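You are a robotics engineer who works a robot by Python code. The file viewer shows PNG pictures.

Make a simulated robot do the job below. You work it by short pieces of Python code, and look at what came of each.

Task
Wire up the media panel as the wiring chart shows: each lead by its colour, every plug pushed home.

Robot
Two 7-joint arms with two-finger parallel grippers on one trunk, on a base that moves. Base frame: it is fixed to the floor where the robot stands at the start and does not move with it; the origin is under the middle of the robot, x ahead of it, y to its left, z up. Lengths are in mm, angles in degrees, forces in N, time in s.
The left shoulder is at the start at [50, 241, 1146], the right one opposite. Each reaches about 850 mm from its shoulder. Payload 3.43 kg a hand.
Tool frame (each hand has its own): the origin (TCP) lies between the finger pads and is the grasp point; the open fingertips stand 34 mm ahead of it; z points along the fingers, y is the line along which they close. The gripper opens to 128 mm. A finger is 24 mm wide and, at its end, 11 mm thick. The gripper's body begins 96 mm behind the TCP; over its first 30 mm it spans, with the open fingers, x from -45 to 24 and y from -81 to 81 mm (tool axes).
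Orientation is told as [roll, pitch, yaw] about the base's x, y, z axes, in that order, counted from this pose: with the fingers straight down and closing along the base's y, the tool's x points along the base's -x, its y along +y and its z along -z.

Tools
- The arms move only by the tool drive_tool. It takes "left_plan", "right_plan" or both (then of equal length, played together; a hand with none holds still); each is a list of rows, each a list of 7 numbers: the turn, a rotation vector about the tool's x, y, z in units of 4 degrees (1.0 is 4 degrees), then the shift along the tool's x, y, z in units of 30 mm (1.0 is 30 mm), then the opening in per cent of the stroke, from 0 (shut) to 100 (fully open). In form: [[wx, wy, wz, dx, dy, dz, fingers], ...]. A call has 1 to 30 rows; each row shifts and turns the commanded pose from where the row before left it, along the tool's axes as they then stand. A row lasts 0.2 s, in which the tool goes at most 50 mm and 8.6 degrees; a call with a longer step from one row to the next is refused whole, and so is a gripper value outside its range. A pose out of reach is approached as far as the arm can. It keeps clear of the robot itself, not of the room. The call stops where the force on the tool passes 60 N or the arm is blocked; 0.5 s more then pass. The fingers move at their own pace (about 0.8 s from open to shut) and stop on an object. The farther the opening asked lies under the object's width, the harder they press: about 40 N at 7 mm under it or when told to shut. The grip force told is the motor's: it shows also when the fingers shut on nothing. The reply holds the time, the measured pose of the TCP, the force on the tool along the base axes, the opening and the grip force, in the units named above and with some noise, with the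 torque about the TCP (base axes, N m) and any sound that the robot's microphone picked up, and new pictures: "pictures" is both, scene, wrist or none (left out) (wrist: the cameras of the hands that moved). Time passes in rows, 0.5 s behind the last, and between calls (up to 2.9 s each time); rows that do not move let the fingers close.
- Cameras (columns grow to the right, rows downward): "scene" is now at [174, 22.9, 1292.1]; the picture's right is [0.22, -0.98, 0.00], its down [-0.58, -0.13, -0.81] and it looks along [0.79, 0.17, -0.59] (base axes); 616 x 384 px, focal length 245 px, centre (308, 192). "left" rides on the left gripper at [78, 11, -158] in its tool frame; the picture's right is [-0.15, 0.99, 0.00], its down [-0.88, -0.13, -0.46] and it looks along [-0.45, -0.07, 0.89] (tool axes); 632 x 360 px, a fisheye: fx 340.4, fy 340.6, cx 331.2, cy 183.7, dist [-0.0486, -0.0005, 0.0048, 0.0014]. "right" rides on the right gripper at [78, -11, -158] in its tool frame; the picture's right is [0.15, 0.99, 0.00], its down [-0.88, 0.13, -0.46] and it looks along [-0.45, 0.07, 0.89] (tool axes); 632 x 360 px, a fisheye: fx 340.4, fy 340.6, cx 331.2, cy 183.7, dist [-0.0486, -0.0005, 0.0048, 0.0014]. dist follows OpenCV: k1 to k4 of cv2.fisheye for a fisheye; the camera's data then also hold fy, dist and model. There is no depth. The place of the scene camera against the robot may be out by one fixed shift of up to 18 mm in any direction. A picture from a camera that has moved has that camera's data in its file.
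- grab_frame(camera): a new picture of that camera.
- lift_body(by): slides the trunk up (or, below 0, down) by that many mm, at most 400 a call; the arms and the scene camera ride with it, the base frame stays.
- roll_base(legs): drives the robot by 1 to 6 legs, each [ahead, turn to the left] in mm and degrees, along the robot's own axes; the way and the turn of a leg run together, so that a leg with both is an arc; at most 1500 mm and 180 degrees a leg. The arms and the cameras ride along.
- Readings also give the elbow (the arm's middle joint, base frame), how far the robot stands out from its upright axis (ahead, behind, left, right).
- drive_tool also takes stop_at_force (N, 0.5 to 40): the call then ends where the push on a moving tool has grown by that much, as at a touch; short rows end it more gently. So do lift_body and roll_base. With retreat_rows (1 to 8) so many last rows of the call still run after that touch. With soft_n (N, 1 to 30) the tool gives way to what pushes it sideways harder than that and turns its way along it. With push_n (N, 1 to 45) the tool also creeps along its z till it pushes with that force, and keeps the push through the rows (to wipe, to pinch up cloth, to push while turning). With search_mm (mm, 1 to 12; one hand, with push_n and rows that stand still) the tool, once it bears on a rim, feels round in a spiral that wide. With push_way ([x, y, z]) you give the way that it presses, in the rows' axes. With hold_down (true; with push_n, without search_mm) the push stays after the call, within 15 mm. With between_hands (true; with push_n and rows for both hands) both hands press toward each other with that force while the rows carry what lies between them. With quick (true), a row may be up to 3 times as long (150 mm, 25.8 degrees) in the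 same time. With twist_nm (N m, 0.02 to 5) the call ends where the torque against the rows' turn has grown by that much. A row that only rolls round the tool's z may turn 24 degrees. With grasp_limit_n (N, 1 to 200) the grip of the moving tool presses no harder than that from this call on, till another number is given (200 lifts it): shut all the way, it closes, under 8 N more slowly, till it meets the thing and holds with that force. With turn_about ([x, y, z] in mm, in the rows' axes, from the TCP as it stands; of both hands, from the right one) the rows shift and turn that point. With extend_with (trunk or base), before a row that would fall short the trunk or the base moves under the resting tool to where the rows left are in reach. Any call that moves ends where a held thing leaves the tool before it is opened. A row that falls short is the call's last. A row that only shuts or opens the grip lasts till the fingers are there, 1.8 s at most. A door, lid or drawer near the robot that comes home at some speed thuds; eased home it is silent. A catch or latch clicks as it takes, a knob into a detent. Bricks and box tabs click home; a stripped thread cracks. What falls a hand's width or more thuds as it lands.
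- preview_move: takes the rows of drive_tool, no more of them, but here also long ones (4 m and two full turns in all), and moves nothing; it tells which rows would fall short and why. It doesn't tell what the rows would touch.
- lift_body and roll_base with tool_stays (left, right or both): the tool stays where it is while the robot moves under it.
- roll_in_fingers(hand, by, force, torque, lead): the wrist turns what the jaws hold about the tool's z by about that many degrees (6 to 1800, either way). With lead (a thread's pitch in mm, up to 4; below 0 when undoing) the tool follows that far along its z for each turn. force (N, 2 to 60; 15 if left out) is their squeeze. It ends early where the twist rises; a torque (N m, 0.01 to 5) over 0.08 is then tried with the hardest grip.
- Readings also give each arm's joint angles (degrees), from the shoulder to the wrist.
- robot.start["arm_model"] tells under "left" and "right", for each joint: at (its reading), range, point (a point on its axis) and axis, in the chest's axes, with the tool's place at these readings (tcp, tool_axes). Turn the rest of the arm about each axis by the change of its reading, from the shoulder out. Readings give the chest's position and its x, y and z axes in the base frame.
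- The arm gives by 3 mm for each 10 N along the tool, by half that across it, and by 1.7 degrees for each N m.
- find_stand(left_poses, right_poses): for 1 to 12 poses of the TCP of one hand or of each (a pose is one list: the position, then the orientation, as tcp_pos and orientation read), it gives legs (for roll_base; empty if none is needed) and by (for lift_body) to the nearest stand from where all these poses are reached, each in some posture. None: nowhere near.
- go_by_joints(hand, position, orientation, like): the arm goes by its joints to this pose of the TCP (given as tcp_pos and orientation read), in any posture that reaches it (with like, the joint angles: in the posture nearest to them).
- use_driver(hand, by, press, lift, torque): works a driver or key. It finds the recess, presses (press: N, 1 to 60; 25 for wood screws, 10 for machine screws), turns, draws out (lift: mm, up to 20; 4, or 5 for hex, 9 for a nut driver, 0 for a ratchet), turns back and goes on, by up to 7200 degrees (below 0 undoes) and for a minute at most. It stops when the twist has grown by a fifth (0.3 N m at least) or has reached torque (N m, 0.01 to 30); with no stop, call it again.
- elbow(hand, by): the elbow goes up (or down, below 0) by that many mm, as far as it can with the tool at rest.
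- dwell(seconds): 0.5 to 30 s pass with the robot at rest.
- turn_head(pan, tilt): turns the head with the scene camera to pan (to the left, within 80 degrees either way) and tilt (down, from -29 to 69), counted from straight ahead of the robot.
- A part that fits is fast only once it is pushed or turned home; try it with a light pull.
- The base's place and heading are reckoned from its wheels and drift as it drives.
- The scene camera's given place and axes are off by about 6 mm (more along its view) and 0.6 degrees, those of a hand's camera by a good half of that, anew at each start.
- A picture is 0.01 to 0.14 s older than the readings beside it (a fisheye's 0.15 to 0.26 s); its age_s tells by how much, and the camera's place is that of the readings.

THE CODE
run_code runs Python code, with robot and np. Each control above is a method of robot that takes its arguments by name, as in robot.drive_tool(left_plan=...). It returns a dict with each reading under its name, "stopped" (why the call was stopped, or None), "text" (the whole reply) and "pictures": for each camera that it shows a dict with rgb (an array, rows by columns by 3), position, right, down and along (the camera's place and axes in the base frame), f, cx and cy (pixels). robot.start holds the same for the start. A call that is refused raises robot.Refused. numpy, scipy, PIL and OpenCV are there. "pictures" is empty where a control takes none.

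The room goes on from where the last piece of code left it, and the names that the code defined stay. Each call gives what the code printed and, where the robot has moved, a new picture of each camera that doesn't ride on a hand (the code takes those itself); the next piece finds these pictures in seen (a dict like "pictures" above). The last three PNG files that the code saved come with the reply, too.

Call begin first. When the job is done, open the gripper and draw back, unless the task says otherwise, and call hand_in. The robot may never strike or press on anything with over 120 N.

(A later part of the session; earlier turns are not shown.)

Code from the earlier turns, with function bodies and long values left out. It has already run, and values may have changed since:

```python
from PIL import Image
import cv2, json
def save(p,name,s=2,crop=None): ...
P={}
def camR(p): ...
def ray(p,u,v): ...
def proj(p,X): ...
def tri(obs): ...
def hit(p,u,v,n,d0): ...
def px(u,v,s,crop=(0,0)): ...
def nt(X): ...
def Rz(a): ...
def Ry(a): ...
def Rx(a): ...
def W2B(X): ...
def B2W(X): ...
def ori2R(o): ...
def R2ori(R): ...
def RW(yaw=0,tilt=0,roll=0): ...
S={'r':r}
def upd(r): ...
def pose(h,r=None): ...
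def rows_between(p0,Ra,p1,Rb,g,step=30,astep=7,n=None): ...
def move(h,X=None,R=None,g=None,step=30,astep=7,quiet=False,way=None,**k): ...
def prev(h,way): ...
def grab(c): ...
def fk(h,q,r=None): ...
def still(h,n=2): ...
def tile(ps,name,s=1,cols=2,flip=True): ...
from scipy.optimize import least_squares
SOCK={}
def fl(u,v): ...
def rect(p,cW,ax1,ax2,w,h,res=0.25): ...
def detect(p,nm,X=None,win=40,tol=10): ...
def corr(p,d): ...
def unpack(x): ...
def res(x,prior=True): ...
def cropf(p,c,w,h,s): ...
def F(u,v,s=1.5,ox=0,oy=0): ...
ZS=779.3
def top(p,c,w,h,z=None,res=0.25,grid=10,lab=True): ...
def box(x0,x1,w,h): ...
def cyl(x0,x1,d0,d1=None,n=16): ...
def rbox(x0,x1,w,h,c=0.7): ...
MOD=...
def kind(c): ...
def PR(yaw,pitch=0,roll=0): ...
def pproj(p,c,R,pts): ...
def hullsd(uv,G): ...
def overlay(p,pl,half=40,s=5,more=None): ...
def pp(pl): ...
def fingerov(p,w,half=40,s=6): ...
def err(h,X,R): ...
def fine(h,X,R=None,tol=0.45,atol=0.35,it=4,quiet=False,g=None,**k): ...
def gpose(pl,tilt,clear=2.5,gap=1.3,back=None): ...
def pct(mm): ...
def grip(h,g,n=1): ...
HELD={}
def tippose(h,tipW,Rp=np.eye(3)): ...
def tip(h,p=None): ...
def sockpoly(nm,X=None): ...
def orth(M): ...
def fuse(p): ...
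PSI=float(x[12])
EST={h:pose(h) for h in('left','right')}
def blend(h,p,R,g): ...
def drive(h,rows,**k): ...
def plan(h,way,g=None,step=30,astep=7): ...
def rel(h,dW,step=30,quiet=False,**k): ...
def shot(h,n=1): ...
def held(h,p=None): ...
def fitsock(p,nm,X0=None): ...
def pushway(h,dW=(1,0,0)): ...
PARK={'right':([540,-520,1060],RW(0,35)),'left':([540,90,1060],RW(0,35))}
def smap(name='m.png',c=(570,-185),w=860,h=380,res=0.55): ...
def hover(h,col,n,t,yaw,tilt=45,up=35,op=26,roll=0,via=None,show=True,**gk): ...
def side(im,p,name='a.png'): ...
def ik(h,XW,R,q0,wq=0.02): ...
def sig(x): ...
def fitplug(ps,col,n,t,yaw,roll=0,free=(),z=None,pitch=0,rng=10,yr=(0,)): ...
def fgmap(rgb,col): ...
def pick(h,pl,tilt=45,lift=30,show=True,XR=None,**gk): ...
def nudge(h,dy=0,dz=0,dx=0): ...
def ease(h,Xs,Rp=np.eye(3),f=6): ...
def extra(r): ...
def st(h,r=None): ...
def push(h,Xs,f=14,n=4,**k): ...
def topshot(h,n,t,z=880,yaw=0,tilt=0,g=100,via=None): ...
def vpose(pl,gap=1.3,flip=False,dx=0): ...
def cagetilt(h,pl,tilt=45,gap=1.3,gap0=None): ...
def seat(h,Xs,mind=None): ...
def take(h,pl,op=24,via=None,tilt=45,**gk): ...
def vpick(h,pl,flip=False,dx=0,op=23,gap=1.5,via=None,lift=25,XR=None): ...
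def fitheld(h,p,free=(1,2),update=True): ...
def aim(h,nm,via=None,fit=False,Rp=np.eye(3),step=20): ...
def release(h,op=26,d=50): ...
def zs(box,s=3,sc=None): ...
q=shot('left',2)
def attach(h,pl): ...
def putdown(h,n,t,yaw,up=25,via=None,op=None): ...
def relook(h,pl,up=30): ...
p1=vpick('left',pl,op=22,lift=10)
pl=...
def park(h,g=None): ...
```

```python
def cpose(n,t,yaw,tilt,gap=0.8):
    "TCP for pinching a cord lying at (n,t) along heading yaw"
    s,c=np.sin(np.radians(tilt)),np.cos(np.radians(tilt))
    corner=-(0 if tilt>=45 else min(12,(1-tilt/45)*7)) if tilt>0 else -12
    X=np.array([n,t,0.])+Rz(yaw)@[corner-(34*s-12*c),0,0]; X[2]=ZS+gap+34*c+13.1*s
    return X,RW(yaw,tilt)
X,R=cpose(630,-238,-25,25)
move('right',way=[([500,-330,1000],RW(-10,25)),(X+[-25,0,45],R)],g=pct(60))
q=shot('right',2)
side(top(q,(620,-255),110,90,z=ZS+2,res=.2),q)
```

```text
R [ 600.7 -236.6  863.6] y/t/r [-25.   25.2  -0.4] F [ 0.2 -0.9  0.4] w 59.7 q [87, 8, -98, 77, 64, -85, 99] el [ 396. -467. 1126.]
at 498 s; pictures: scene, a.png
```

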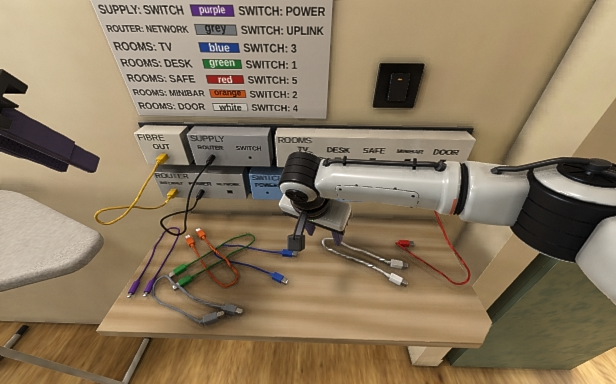

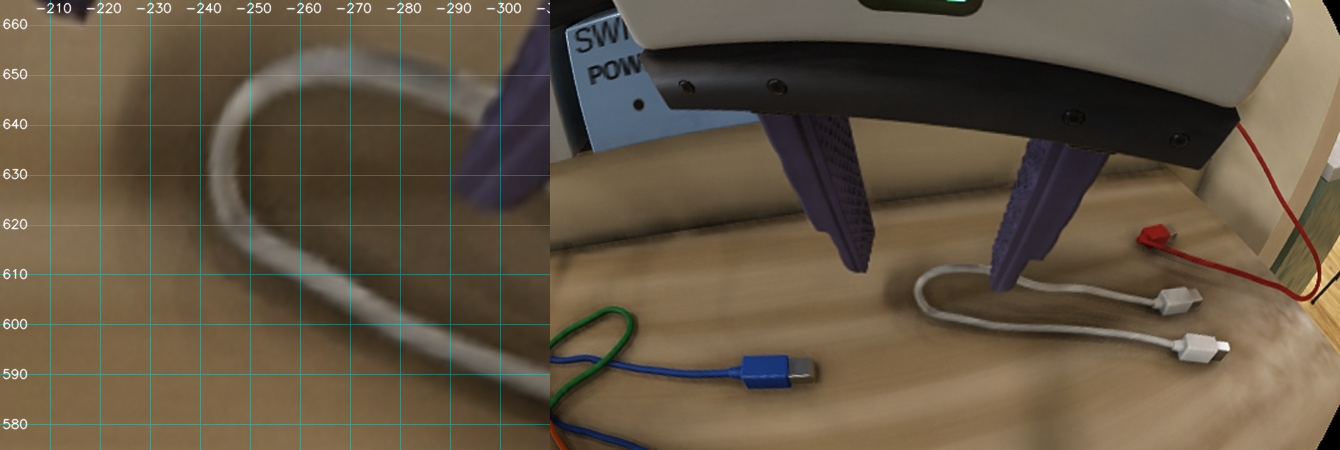

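```python
def pinch(h,n,t,yaw,tilt,op=18,via=None,gap=0.8):
    X,R=cpose(n,t,yaw,tilt,gap)
    r=move(h,way=(via or [])+[(X+[0,0,22],R)],g=pct(op),quiet=True)
    r=move(h,X,R,step=3,stop_at_force=4,quiet=True)
    grip(h,0,2);st(h); return S['r'][h+'_gripper_width']
def cway(pts,tilt):
    out=[]
    for n,t,z,yaw in pts:
        X,R=cpose(n,t,yaw,tilt); X[2]+=z; out.append((X,R))
    return out
w=pinch('right',634,-243,-18,25)
if 1.5<w<6:
    move('right',way=cway([(625,-235,10,-18),(560,-212,12,0),(490,-215,12,20),(425,-250,12,42),(375,-290,12,60),(352,-320,12,70)],25),step=6,astep=3,stop_at_force=6)
Image.fromarray(zs((280,220,500,360),4)).save('a.png')
```

```text
R [ 627.4 -239.5  816.4] y/t/r [-18.   25.   -0.1] F [0.9 1.7 2.1] w 2.6 q [82, 8, -100, 70, 61, -76, 89] el [ 389. -467. 1097.]
R [ 349.2 -326.6  827.6] y/t/r [70.2 24.9 -0.1] F [-0.2  0.5 -0.3] w 2.3 q [95, 57, -121, 138, 62, -47, 21] el [ 276. -699. 1151.]
at 516 s; pictures: scene, a.png
```

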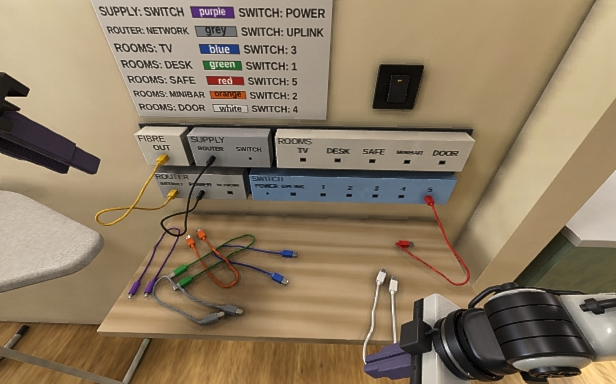

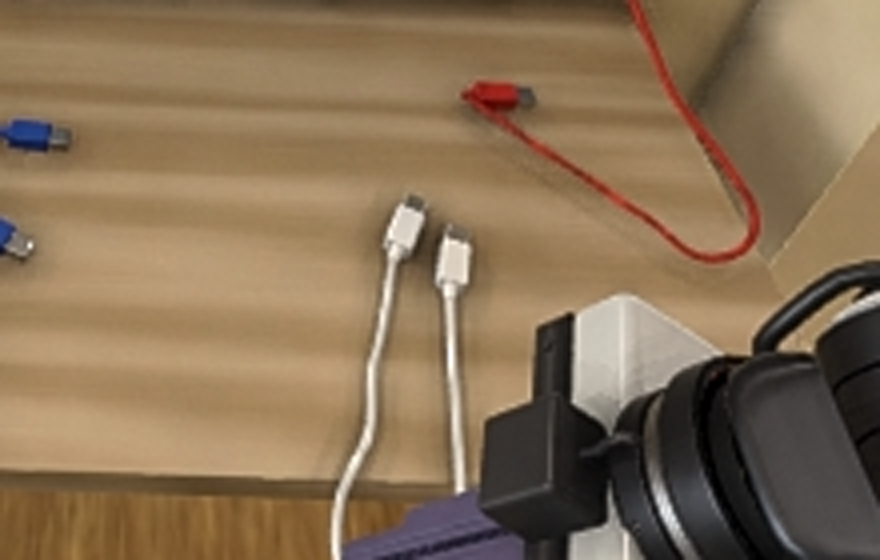

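```python
rel('right',[0,0,-8],step=4,quiet=True)
grip('right',pct(16))
rel('right',[0,0,50],step=8,quiet=True)
move('right',way=[([440,-350,890],RW(35,10)),([520,-370,865],RW(0,0))],g=pct(100))
q=shot('right',2)
side(top(q,(525,-375),100,90,z=ZS+12,res=.2),q)
```

```text
R [ 521.3 -370.4  863.3] y/t/r [ 0.  -0.3  0. ] F [-1.   0.3  0. ] w 99.7 q [102, 34, -115, 94, 99, -72, 58] el [ 353. -605. 1190.]
at 523 s; pictures: scene, a.png
```

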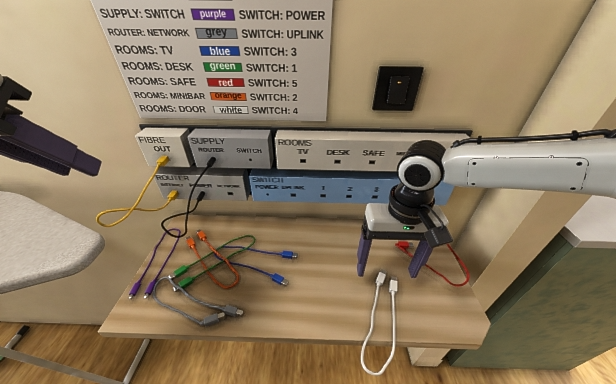

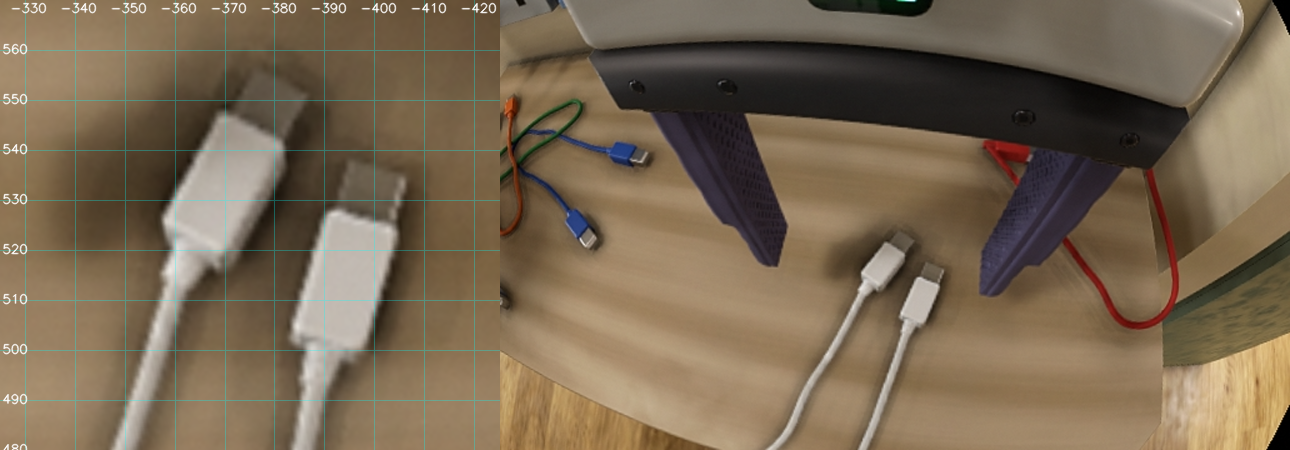

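```python
plA=fitplug(q,'white',533,-370,-28,rng=1);plB=fitplug(q,'white',514,-394,-16,rng=1);pp(plA);pp(plB)
tile([overlay(q,plA,40,4),overlay(q,plB,40,4)],'c.png',1,2,flip=False)
p1=take('right',plA,op=18.5)
if p1:
    pl=putdown('right',485,-215,70,via=[([510,-310,850],RW(10,45))],up=15)
    rel('right',[0,0,40],step=8,quiet=True)
    move('right',[510,-380,870],RW(0,0),g=pct(100))
    q=shot('right',2);side(top(q,(515,-385),100,90,z=ZS+12,res=.2),q)
```

```text
white [ 532.43 -369.05  785.4 ] yaw -27.1 pitch 0.0 roll 0.0 cost 105.2
white [ 512.66 -393.74  785.4 ] yaw -16.6 pitch 0.0 roll 0.0 cost 80.7
hover view: off [2.96 0.26 0.  ] yaw 0.8
at [-0.42 -0.59  0.24]
R [ 511.7 -361.   815.4] y/t/r [-27.2  44.9  -0.1] F [0.  0.3 0.1] w 13.6 q [91, 20, -125, 114, 41, -89, 137] el [ 387. -536. 1144.]
width 13.6 ct [ 4.34  0.   36.35]
held fit d [0.   4.98 3.84 0.  ] ct [ 1.62  4.98 33.63]
  >> stopped in row 4 (right hand): the force on the tool changed by as muc
down at [ 485.25 -215.5   789.63]
R [ 509.9 -379.3  869.4] y/t/r [ 0.1 -0.3  0.4] F [-0.1 -1.1  0. ] w 99.9 q [110, 33, -124, 97, 105, -65, 57] el [ 347. -601. 1224.]
at 542 s; pictures: scene, c.png, b.png, a.png
```

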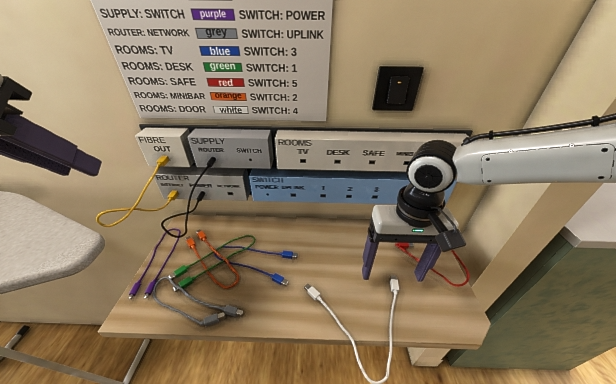

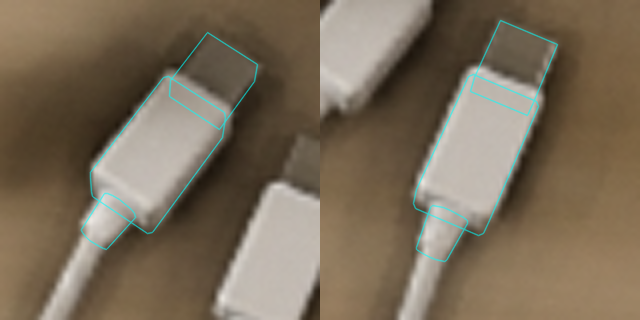

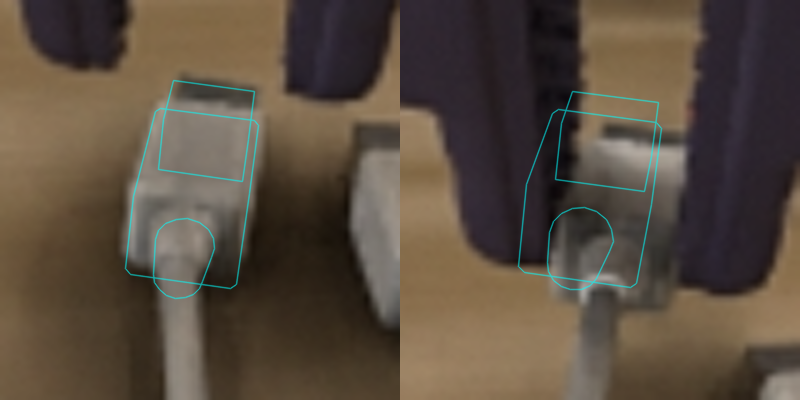

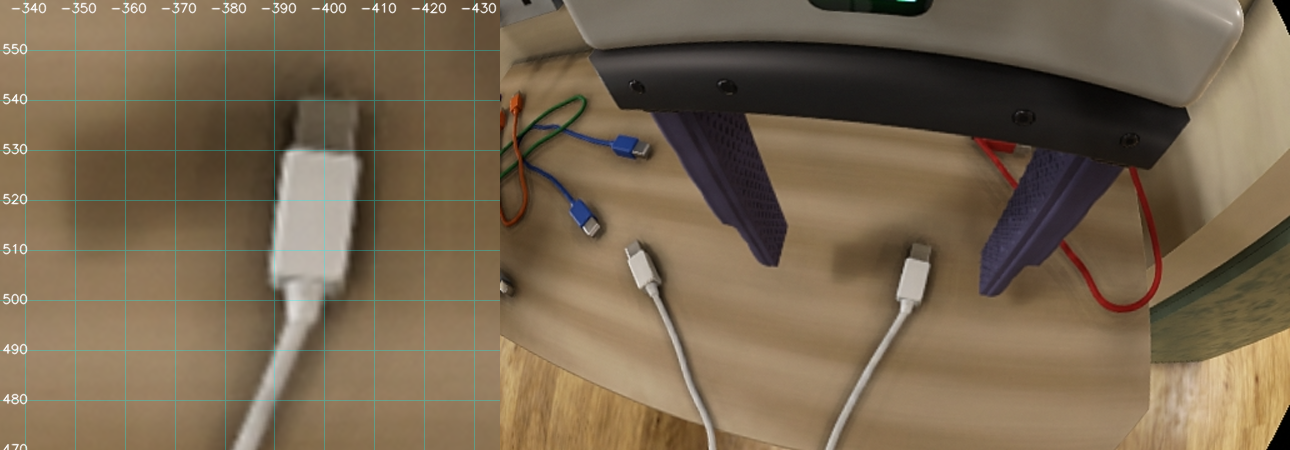

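```python
def fitheld(h,p,free=None,update=True):
    H=HELD[h]; m=MOD[kind(H['col'])]; pl0=held(h,p); sgn=-1 if h=='right' else 1
    flat=abs(H['Rt'][1,1])>.7; hw=(m['w'] if flat else m['h'])/2
    neutral=H['col'] in('white','grey','black','purple')
    if free is None: free=((2,) if flat else (1,)) if neutral else (1,2)
    uv=pproj(p,pl0['c'],pl0['R'],m['body']); a=(uv.min(0)-8).astype(int); b=(uv.max(0)+8).astype(int)
    G=np.stack(np.meshgrid(np.arange(a[0],b[0]),np.arange(a[1],b[1])),-1).astype(float)
    f=fgmap(p['rgb'][a[1]:b[1],a[0]:b[0]],H['col']); wt=np.ones(f.shape,bool)
    for sg in ([sgn,-sgn] if neutral else [sgn]):
        fb=np.array([[x,sg*y,z] for x in(-13,13) for y in(hw-1.5,25) for z in(-20,35)],float)
        wt&=(hullsd(proj(p,fb@p['R'].T+p['tcp']),G)>0.5)
    wt&=hullsd(pproj(p,pl0['c'],pl0['R'],np.vstack([cyl(-24,-m['hl']-3,7),cyl(-45,-40,12)])),G)>0
    if H['col']=='white':
        g=p['rgb'][a[1]:b[1],a[0]:b[0]].astype(float).mean(2)
    def par(x):
        d=np.zeros(4); d[list(free)]=x-1
        return pl0['c']+pl0['R']@d[:3],pl0['R']@Ry(-d[3]),d
    def rs(x,sg):
        c,R,d=par(x); s=sig(np.minimum(hullsd(pproj(p,c,R,m['body']),G),hullsd(pproj(p,c,R,m['boot']),G))/sg)
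        if H['col'] in('white','grey'): s=np.maximum(s,np.minimum(sig(hullsd(pproj(p,c,R,m['nose']),G)/sg),f))
        return np.concatenate([(s-f)[wt],[d[3]*.3]])
    x=np.ones(len(free))
    for sg in(1.2,.55): x=least_squares(rs,x,args=(sg,),diff_step=.02,max_nfev=30).x
    c,R,d=par(x)
    if np.abs(d).max()>2.3: print('!! held fit rejected',d); return d
    if update: H['ct']=p['R'].T@(W2B(c)-p['tcp']); H['Rt']=p['R'].T@Rz(PSI)@R
    if neutral and update: H['ct'][1]=0.4
    print('held fit d',d,'ct',H['ct']); return d
plB=fitplug(q,'white',517,-398,-5,rng=1);pp(plB)
p1=take('right',plB)
if p1: Xs,p3=aim('right','4',via=[([520,-415,900],RW(0,45))])
```

```text
white [ 516.43 -397.72  785.4 ] yaw -9.8 pitch 0.0 roll 0.0 cost 54.0
hover view: off [ 1.11 -0.    0.  ] yaw -2.7
at [0.6  0.15 0.66]
R [ 495.8 -393.9  815.1] y/t/r [-9.6 44.9  0. ] F [ 0.5 -0.4 -0.2] w 13.6 q [89, 38, -126, 127, 22, -81, 121] el [ 342. -626. 1129.]
width 13.6 ct [ 5.06  0.   36.18]
held fit d [0.   1.33 1.16 0.  ] ct [ 4.24  0.4  35.35]
R [ 610.  -434.   932.1] y/t/r [ 0.2 45.   0.1] F [ 0.1 -0.1 -0.1] w 13.6 q [110, 50, -124, 115, 45, -55, 87] el [ 295. -674. 1208.]
socket off [0.   0.18 0.24] q 40
at 553 s; pictures: scene, b.png, a.png
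```

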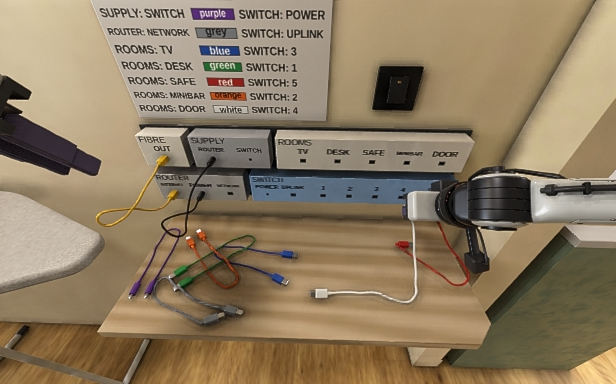

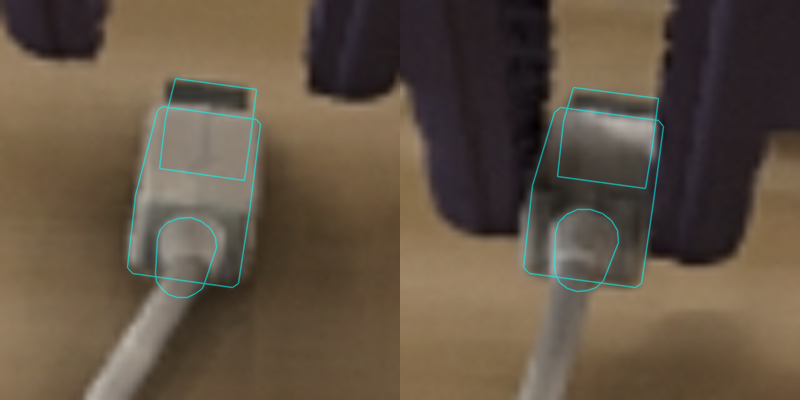

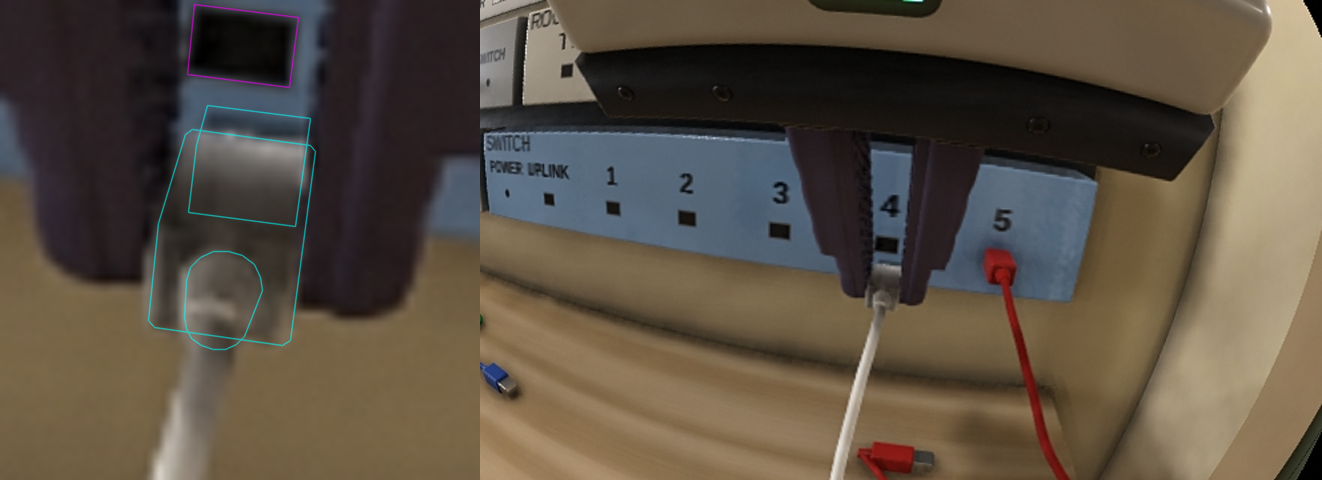

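```python
nudge('right',0.2,-0.5)
ok=seat('right',Xs);print(ok)
if ok:
    release('right')
    move('right',way=[([520,-380,990],RW(10,35)),([480,-260,875],RW(70,0))],g=pct(80))
    q=shot('right',2);side(top(q,(485,-245),100,90,z=ZS+12,res=.2),q)
```

```text
before [-4.71  0.8  -0.11]
  >> stopped in row 14 (right hand): the force on the tool changed by as mu
R [ 646.7 -430.7  932.8] y/t/r [-0.  44.6  0.1] F [-2.5 -1.3  0.9] w 13.6 q [108, 45, -122, 106, 48, -52, 84] el [ 314. -657. 1214.]
depth [ 6.03 -0.35 -0.19]
  >> heard: snap
push 16 depth [11.17  0.46 -0.07] F [-8.34 -2.46  3.9 ] w 13.6
push 16 depth [11.99  1.66 -0.62] F [-13.54  -3.14   3.7 ] w 13.6
True
R [ 477.8 -261.3  874.6] y/t/r [70.6 -0.4  0.1] F [0.5 0.5 0. ] w 79.5 q [104, 18, -115, 95, 102, -69, 3] el [ 380. -529. 1214.]
at 568 s; pictures: scene, a.png
```

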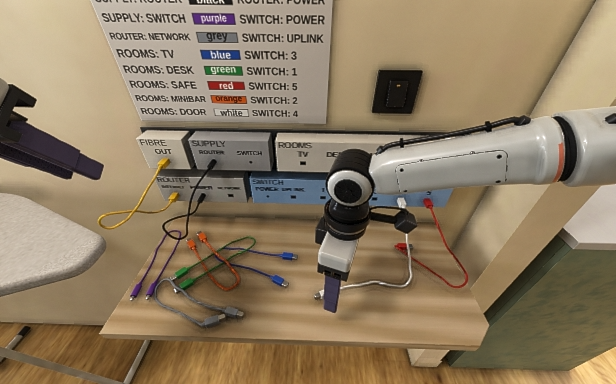

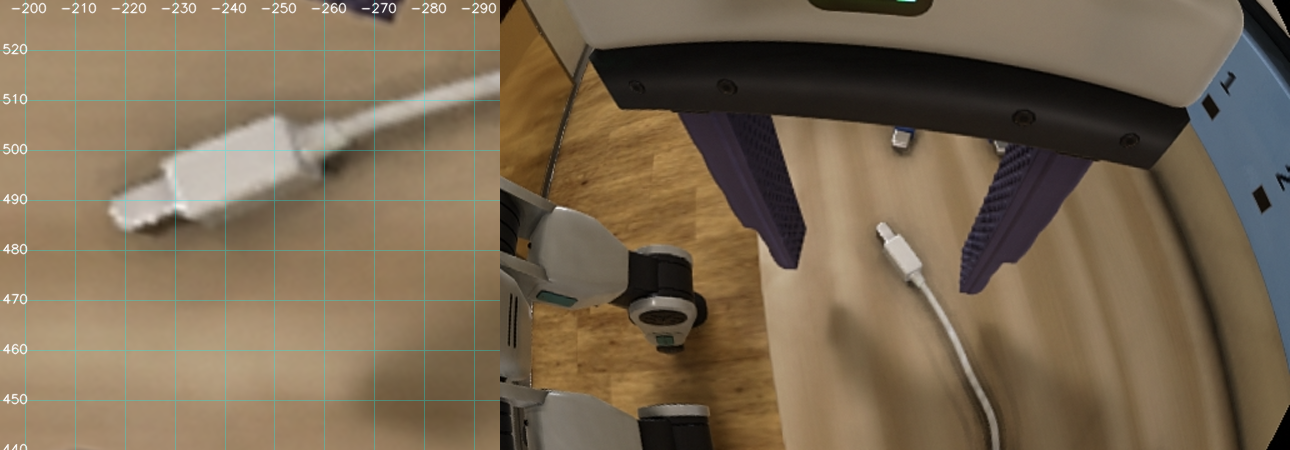

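```python
pl=fitplug(q,'white',497,-243,112,roll=90,rng=1);pp(pl)
qR=S['r']['right_joint angles']
for ro in (90,-90):
    R=RW(0,45,ro); X=SOCK['DOOR']+[-36.5,-28*np.sign(ro),0]
    a,b=ik('right',X,R,[95,55,-105,105,49,-53,65]);print(ro,a.round(),round(b,2),[B2W(x).round() for x in np.array(fk('right',a)[2])[[3,5]]])
sc=P['s2']
for u,v in [(1600,400),(1410,690),(1845,280),(1500,790),(1845,470),(1500,900)]:
    o,d=ray(sc,*px(u,v,3));print(u,v,B2W(hit(sc,*px(u,v,3),W2B([1,0,0]),727)).round(),B2W(hit(sc,*px(u,v,3),W2B([1,0,0]),600)).round())
Image.fromarray(np.hstack([overlay(q,pl,40,4),cv2.resize(sc['rgb'][224:384,440:600],(320,320))])).save('a.png')
```

```text
white [ 497.79 -243.13  786.4 ] yaw 110.6 pitch 0.0 roll 90.0 cost 99.5
90 [  90.   69. -119.   82.   42.   41.  134.] 0.03 [array([ 222., -734., 1145.]), array([ 484., -692., 1004.])]
-90 [ 102.   14. -136.   92.   31. -108.   45.] 0.01 [array([ 388., -506., 1203.]), array([ 484., -302., 1004.])]
1600 400 [ 727. -696. 1059.] [ 600. -578. 1115.]
1410 690 [ 727. -681.  749.] [ 600. -567.  880.]
1845 280 [ 727. -808. 1145.] [ 600. -663. 1180.]
1500 790 [ 727. -844.  591.] [ 600. -690.  761.]
1845 470 [ 727. -915. 1003.] [ 600. -744. 1072.]
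1500 900 [ 727. -955.  357.] [ 600. -774.  584.]
at 568 s; pictures: a.png
```

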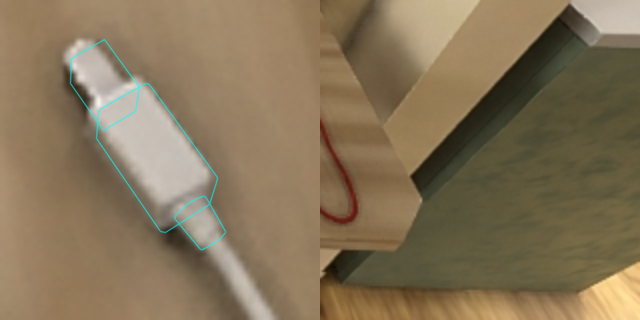

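```python
pl['c'][:2]=[497,-241.8];pl['yaw']=105;pl['R']=PR(105,0,90)
p1=take('right',pl,op=24,tilt=50,via=[([490,-275,880],RW(95,30))])
```

```text
hover view: off [ 2.13 -1.51  0.  ] yaw 0.4
at [-0.78  0.25  0.04]
R [ 502.6 -263.4  812.4] y/t/r [104.9  49.7   0.1] F [ 0.2 -0.2  0.7] w 11.6 q [70, 38, -93, 78, 130, -56, -86] el [ 331. -620. 1062.]
width 11.6 ct [ 5.06  0.   34.67]
!! held fit rejected [ 0.    2.83 -1.18  0.  ]
at 576 s; pictures: scene, b.png
```

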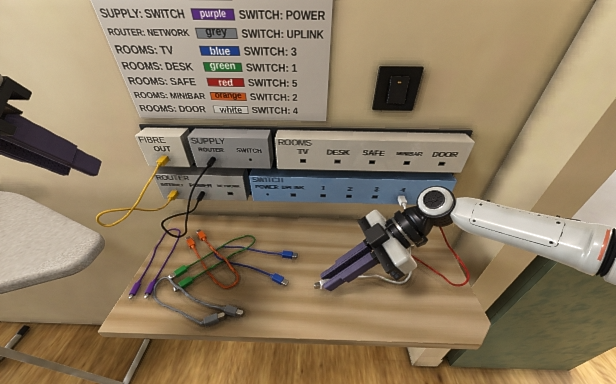

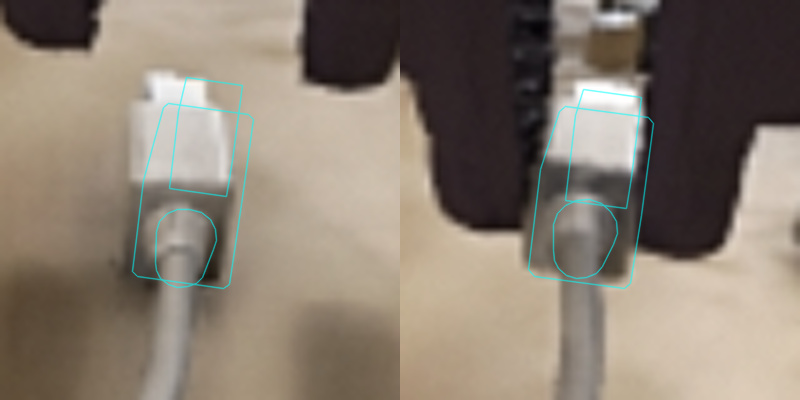

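```python
move('right',way=[([490,-290,900],RW(80,50)),([480,-370,960],RW(20,50)),([490,-400,980],RW(0,30))],step=15)
p2=shot('right',2);fitheld('right',p2)
side(overlay(p2,held('right',p2),40,6),p2)
X,R=tippose('right',SOCK['DOOR']+[-85,0,15]);Xh,Rh=tippose('right',SOCK['DOOR']+[-100,20,15],Rx(45));X2,_=tippose('right',SOCK['DOOR']+[13,0,0])
r=prev('right',[(Xh,Rh),(X,R),(X2,R)])
```

```text
R [ 490.8 -398.   980.2] y/t/r [ 0.2 30.  -0.3] F [1.  0.3 0. ] w 11.6 q [100, 54, -92, 130, 68, -84, 79] el [ 288. -687. 1178.]
held fit d [0.   1.88 0.   0.  ] ct [ 3.62  0.4  33.46]
every row is in reach
at 580 s; pictures: scene, a.png
```

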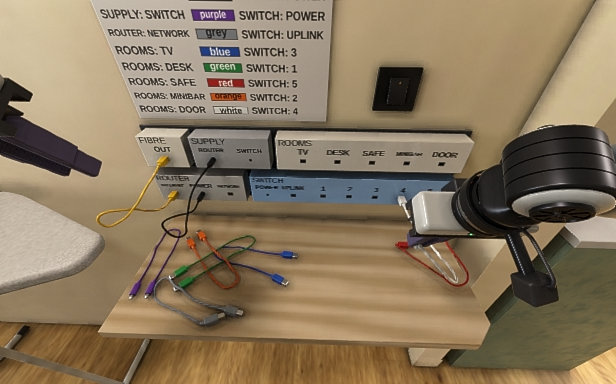

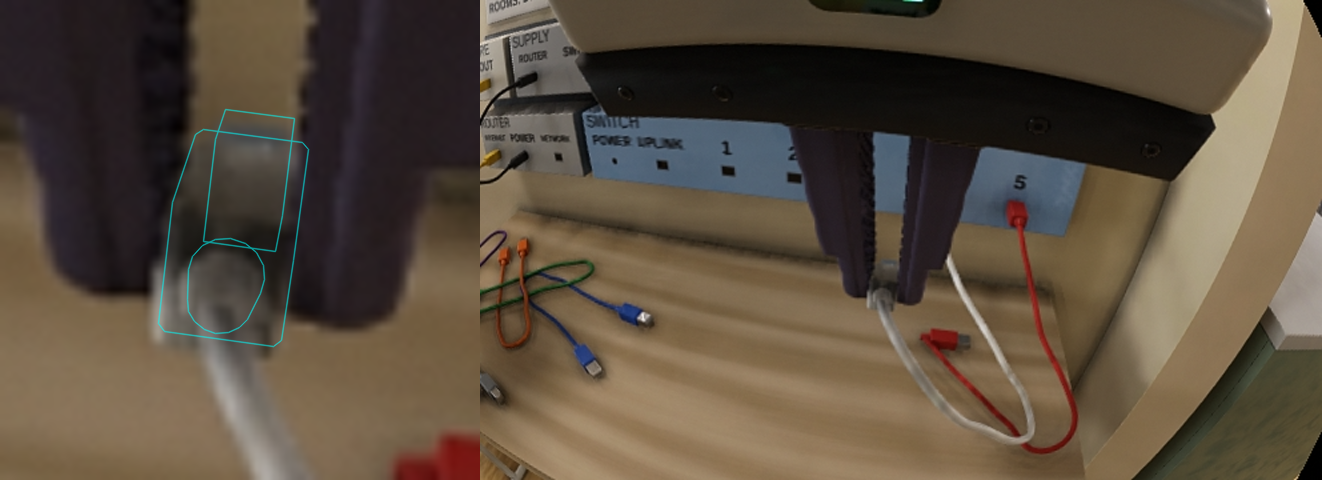

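```python
HELD['right']['ct'][1]=0.8;nudge('right',-0.3,0)
Xs,p3=aim('right','DOOR',via=[([510,-440,1040],RW(0,50)),(Xh,Rh),(X,R)],step=15)
```

```text
R [ 609.3 -472.2 1009.4] y/t/r [  5.2  45.  -89.7] F [-1.  -0.8  0.5] w 11.6 q [112, 13, -145, 108, 36, -108, 56] el [ 373. -501. 1244.]
socket off [ 0.   -0.51  0.91] q 46
at 588 s; pictures: scene, a.png
```

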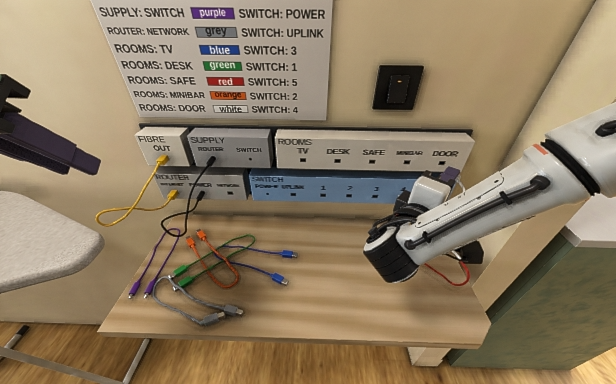

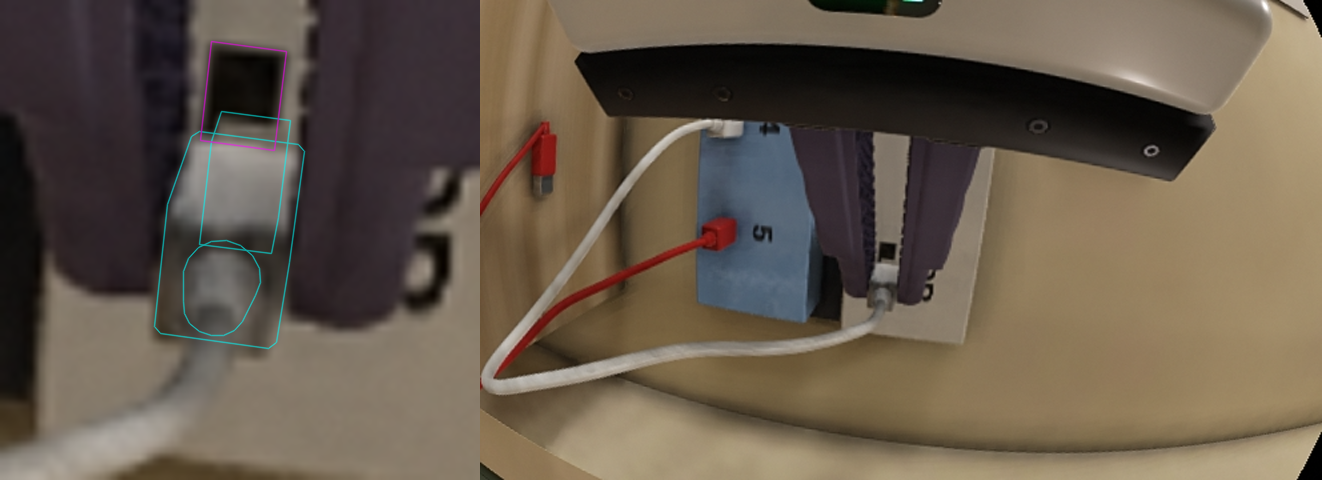

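```python
ok=seat('right',Xs);print(ok)
if ok:
    release('right');q=shot('right')
    side(overlay(q,dict(col='white',c=SOCK['DOOR']+[-12.5,0,0],R=np.eye(3)),40,6),q)
    move('right',way=[([560,-440,1070],None),([520,-450,1100],RW(0,45,-45)),PARK['right']],step=20,astep=5)
    smap()
```

```text
before [-4.35 -0.24 -1.04]
  >> stopped in row 17 (right hand): the force on the tool changed by as mu
R [ 645.9 -471.  1005.3] y/t/r [ 76.4 -26.6 -89.8] F [-0.1 -0.2 -0.4] w 11.6 q [107, 16, -140, 99, 30, -105, 48] el [ 379. -517. 1218.]
depth [ 6.49  0.91 -0.75]
  >> heard: snap
push 16 depth [11.26  0.69 -0.83] F [-8.68  1.95 -0.8 ] w 11.6
push 16 depth [11.82 -0.26 -1.24] F [-14.11   0.94  -1.3 ] w 11.6
True
R [ 522.  -541.1 1100.5] y/t/r [ 0.3 35.   0.3] F [0.2 0.7 0.1] w 25.7 q [131, 73, -107, 118, 86, -80, 46] el [ 179. -743. 1212.]
at 606 s; pictures: scene, a.png, m.png
```

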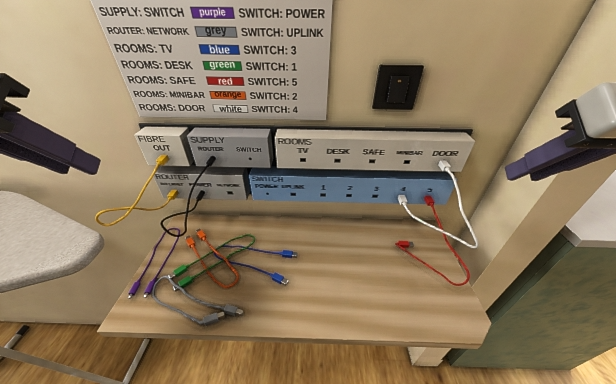

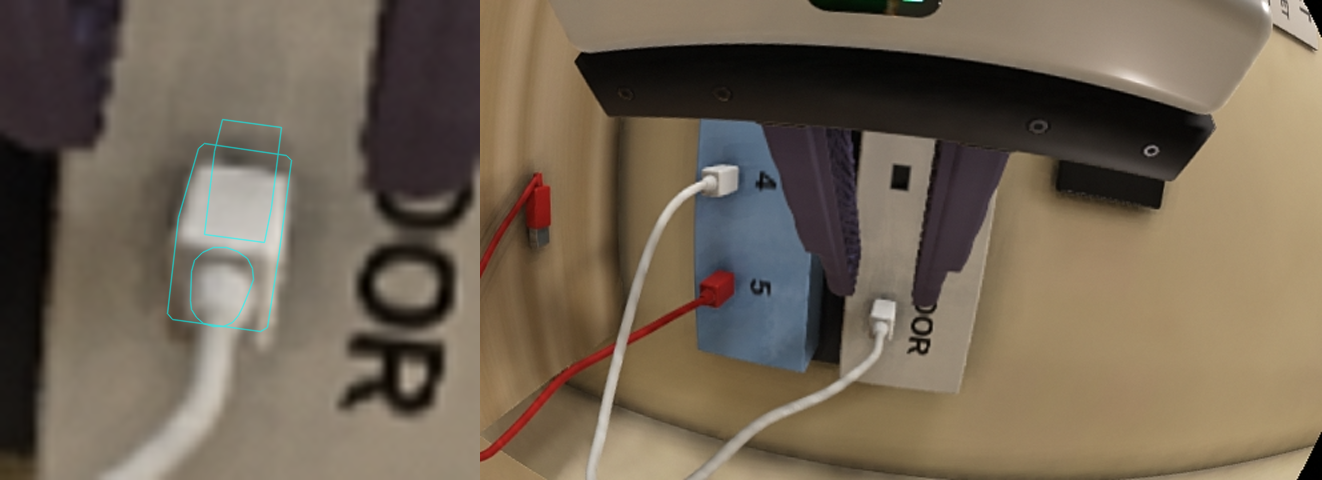

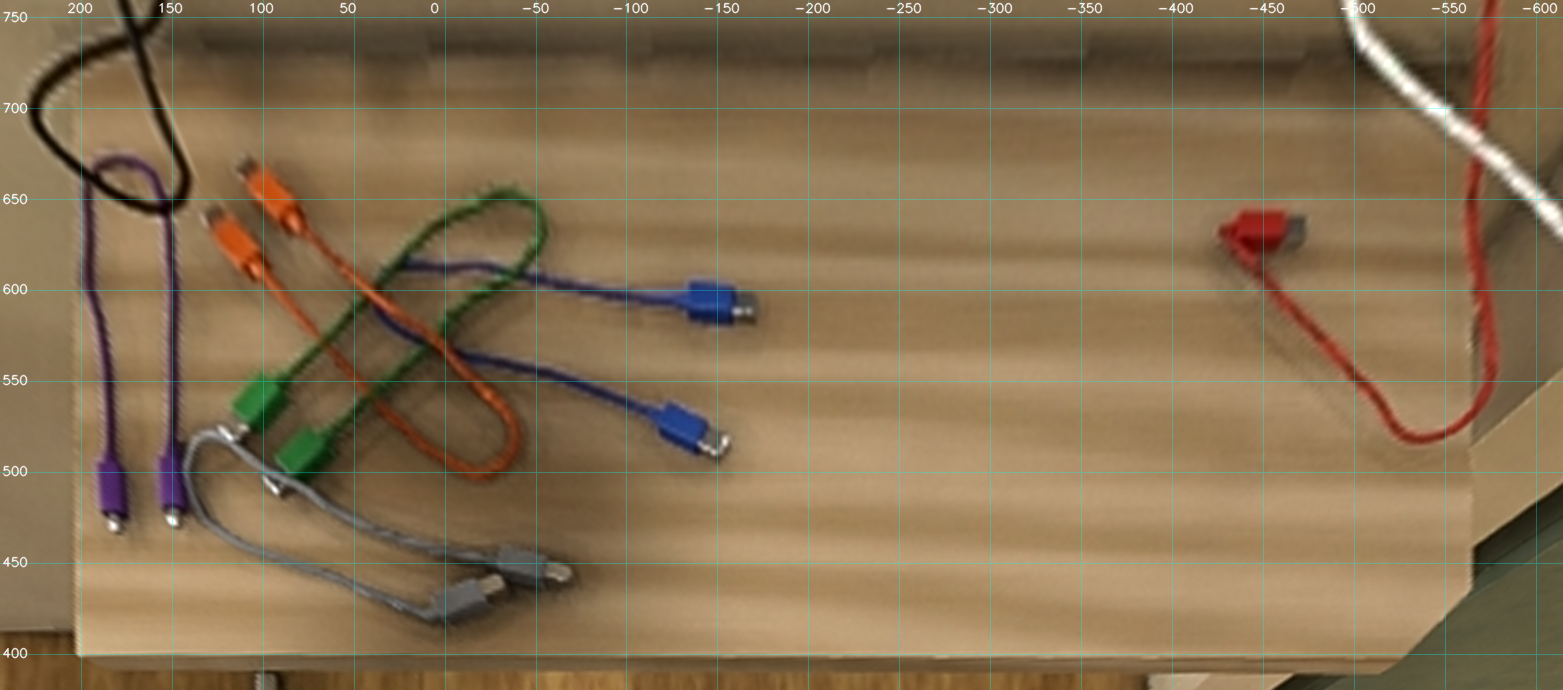

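```python
move('right',way=[([540,-470,1100],RW(-40,15)),([600,-450,1075],RW(-90,10))],g=100)
q=shot('right',2)
def seated(p,lst,name='a.png',half=24,s=8):
    ims=[overlay(p,dict(col=c,c=SOCK[k]+[-MOD[kind(c)]['hl'],0,0],R=np.eye(3)),half,s) for k,c in lst]
    side(np.hstack(ims),p,name)
seated(q,[('DOOR','white'),('4','white'),('5','red')])
```

```text
R [ 601.7 -450.8 1075.9] y/t/r [-90.1  10.    0.1] F [-0.3 -0.8  0.7] w 127.9 q [119, 25, -113, 62, 109, -100, 123] el [ 345. -562. 1275.]
at 610 s; pictures: scene, a.png
```

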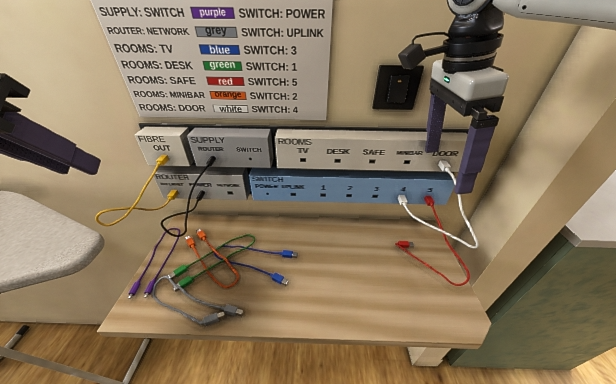

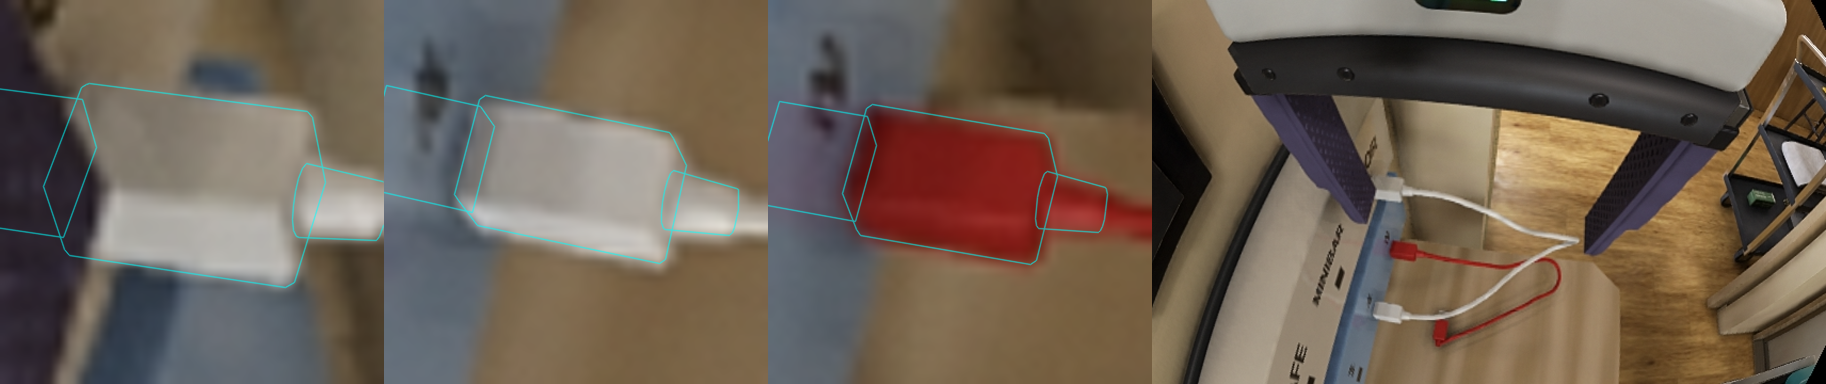

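```python
move('right',way=[([500,-400,1080],RW(-30,10)),([480,-250,1000],RW(20,5)),([520,-150,870],RW(60,0))],g=pct(90))
q=shot('right',2)
pl=fitplug(q,'blue',524,-130,-117,rng=5);pp(pl)
side(overlay(q,pl,45,5),q)
```

```text
R [ 519.2 -150.6  867.1] y/t/r [60.1 -0.1 -0.1] F [-0.4  0.8  0. ] w 89.9 q [94, -2, -104, 67, 99, -79, 8] el [ 392. -419. 1158.]
blue [ 524.94 -130.83  785.4 ] yaw -116.3 pitch 0.0 roll 0.0 cost 21.9
at 615 s; pictures: scene, a.png
```

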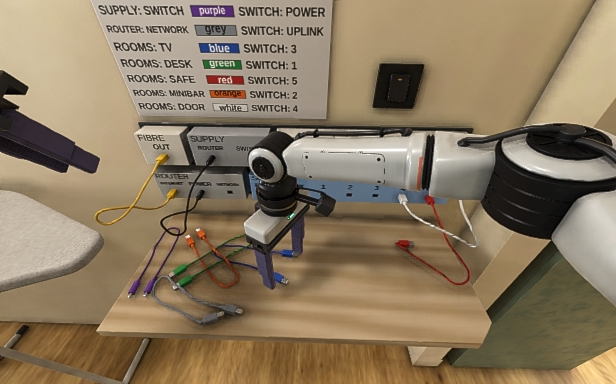

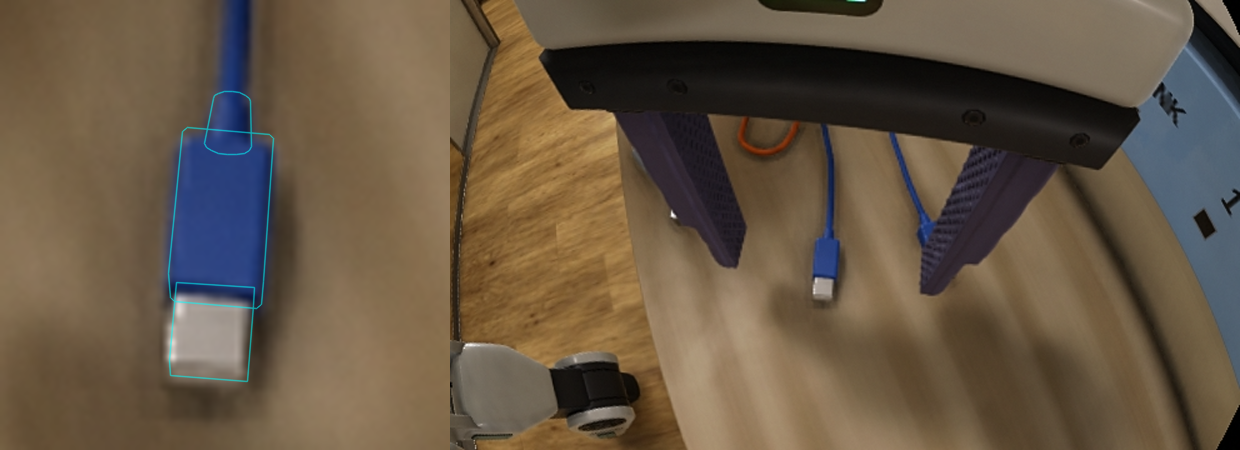

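```python
def carry(h,pts,step=6,astep=3,**k):
    "held plug through (n,t,height above shelf,yaw)"
    H=HELD[h]; cur=held(h); way=[]
    for n,t,z,yaw in pts:
        Rp=Rz(yaw-cur['yaw'])@cur['R']; R=Rz(PSI)@Rp@H['Rt'].T
        way.append((B2W(W2B([n,t,ZS+6.5+z])-R@H['ct']),R))
    return move(h,way=way,step=step,astep=astep,**k)
p1=vpick('right',pl,flip=True,lift=6)
if p1:
    carry('right',[(490,-220,6,-105),(480,-290,6,-95)],stop_at_force=5)
    smap()
```

```text
at [0.68 0.14 0.15] F [ 0.78 -0.19  1.1 ]
width 13.7
R [ 481.2 -291.   819.1] y/t/r [84.7  0.1  0.2] F [-0.1  0.6 -0.8] w 13.5 q [93, 24, -110, 96, 91, -71, -12] el [ 378. -556. 1155.]
at 628 s; pictures: scene, c.png, m.png
```

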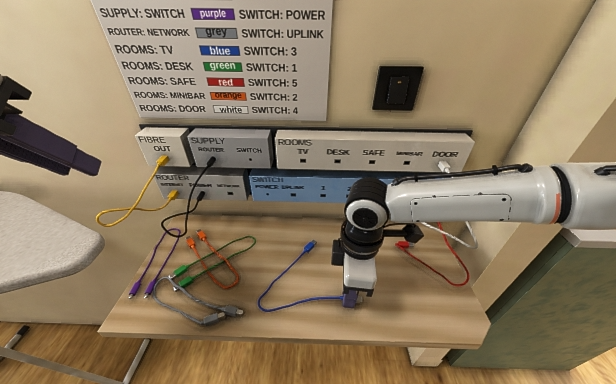

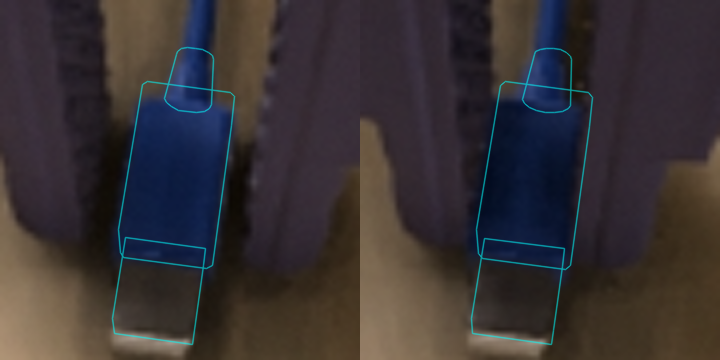

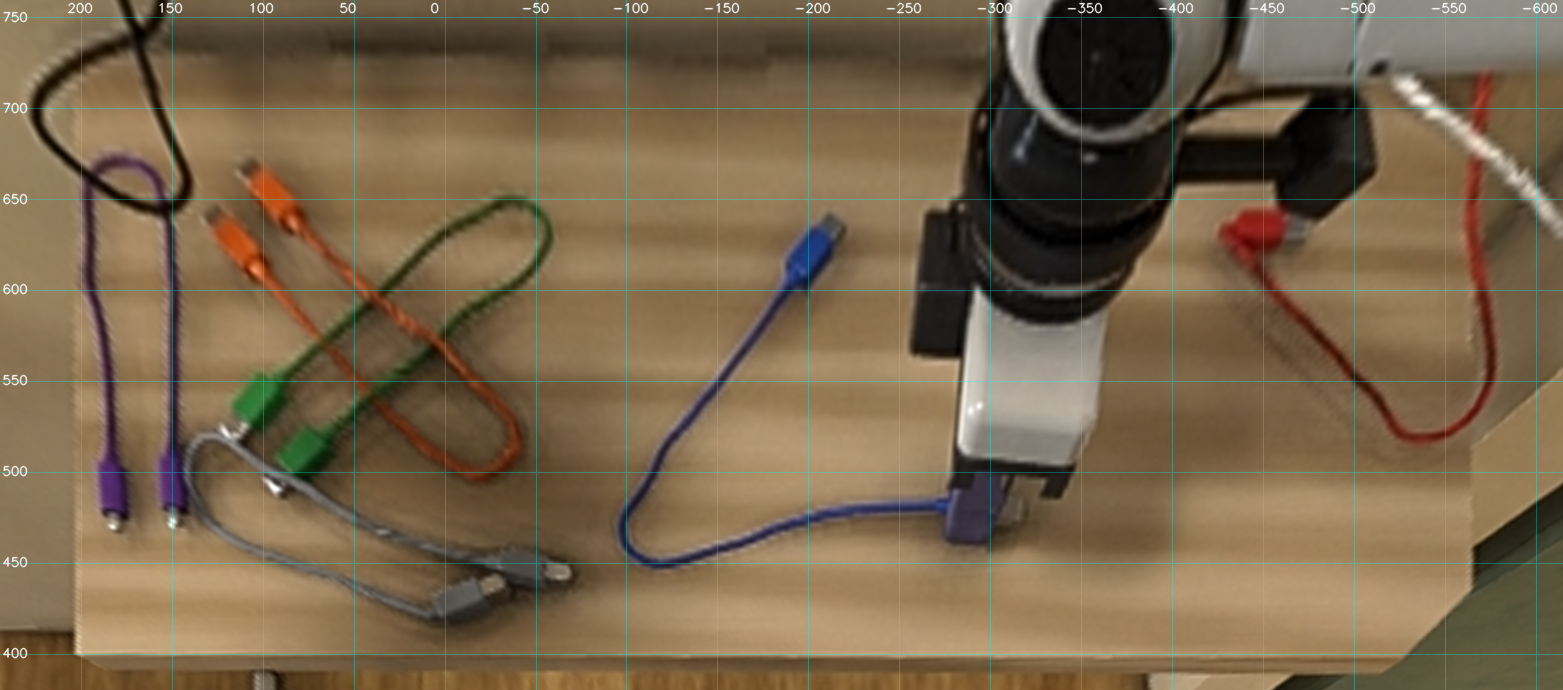

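```python
carry('right',[(480,-350,6,-85),(520,-385,6,-55)],stop_at_force=5)
pl=putdown('right',545,-380,-40,up=6)
pl,p=relook('right',pl)
move('right',[530,-370,870],RW(0,0),g=pct(90))
q=shot('right',2);pl=fitplug(q,'blue',*pl['c'][:2],pl['yaw'],rng=2);pp(pl)
side(overlay(q,pl,45,5),q)
```

```text
R [ 520.8 -384.   822.7] y/t/r [124.9  -0.4   0.5] F [0.4 0.2 0.6] w 13.5 q [95, 36, -112, 93, 93, -72, -67] el [ 352. -611. 1154.]
down at [ 544.83 -380.39  785.01]
blue [ 546.11 -382.49  785.4 ] yaw -54.7 pitch 0.0 roll 0.0 cost 19.4
R [ 530.2 -368.5  868.9] y/t/r [-0.1  0.1 -0.2] F [-0.5 -0.2  0.1] w 89.6 q [101, 33, -113, 92, 99, -73, 57] el [ 360. -601. 1189.]
blue [ 546.98 -382.17  785.4 ] yaw -53.6 pitch 0.0 roll 0.0 cost 16.7
at 645 s; pictures: scene, a.png
```

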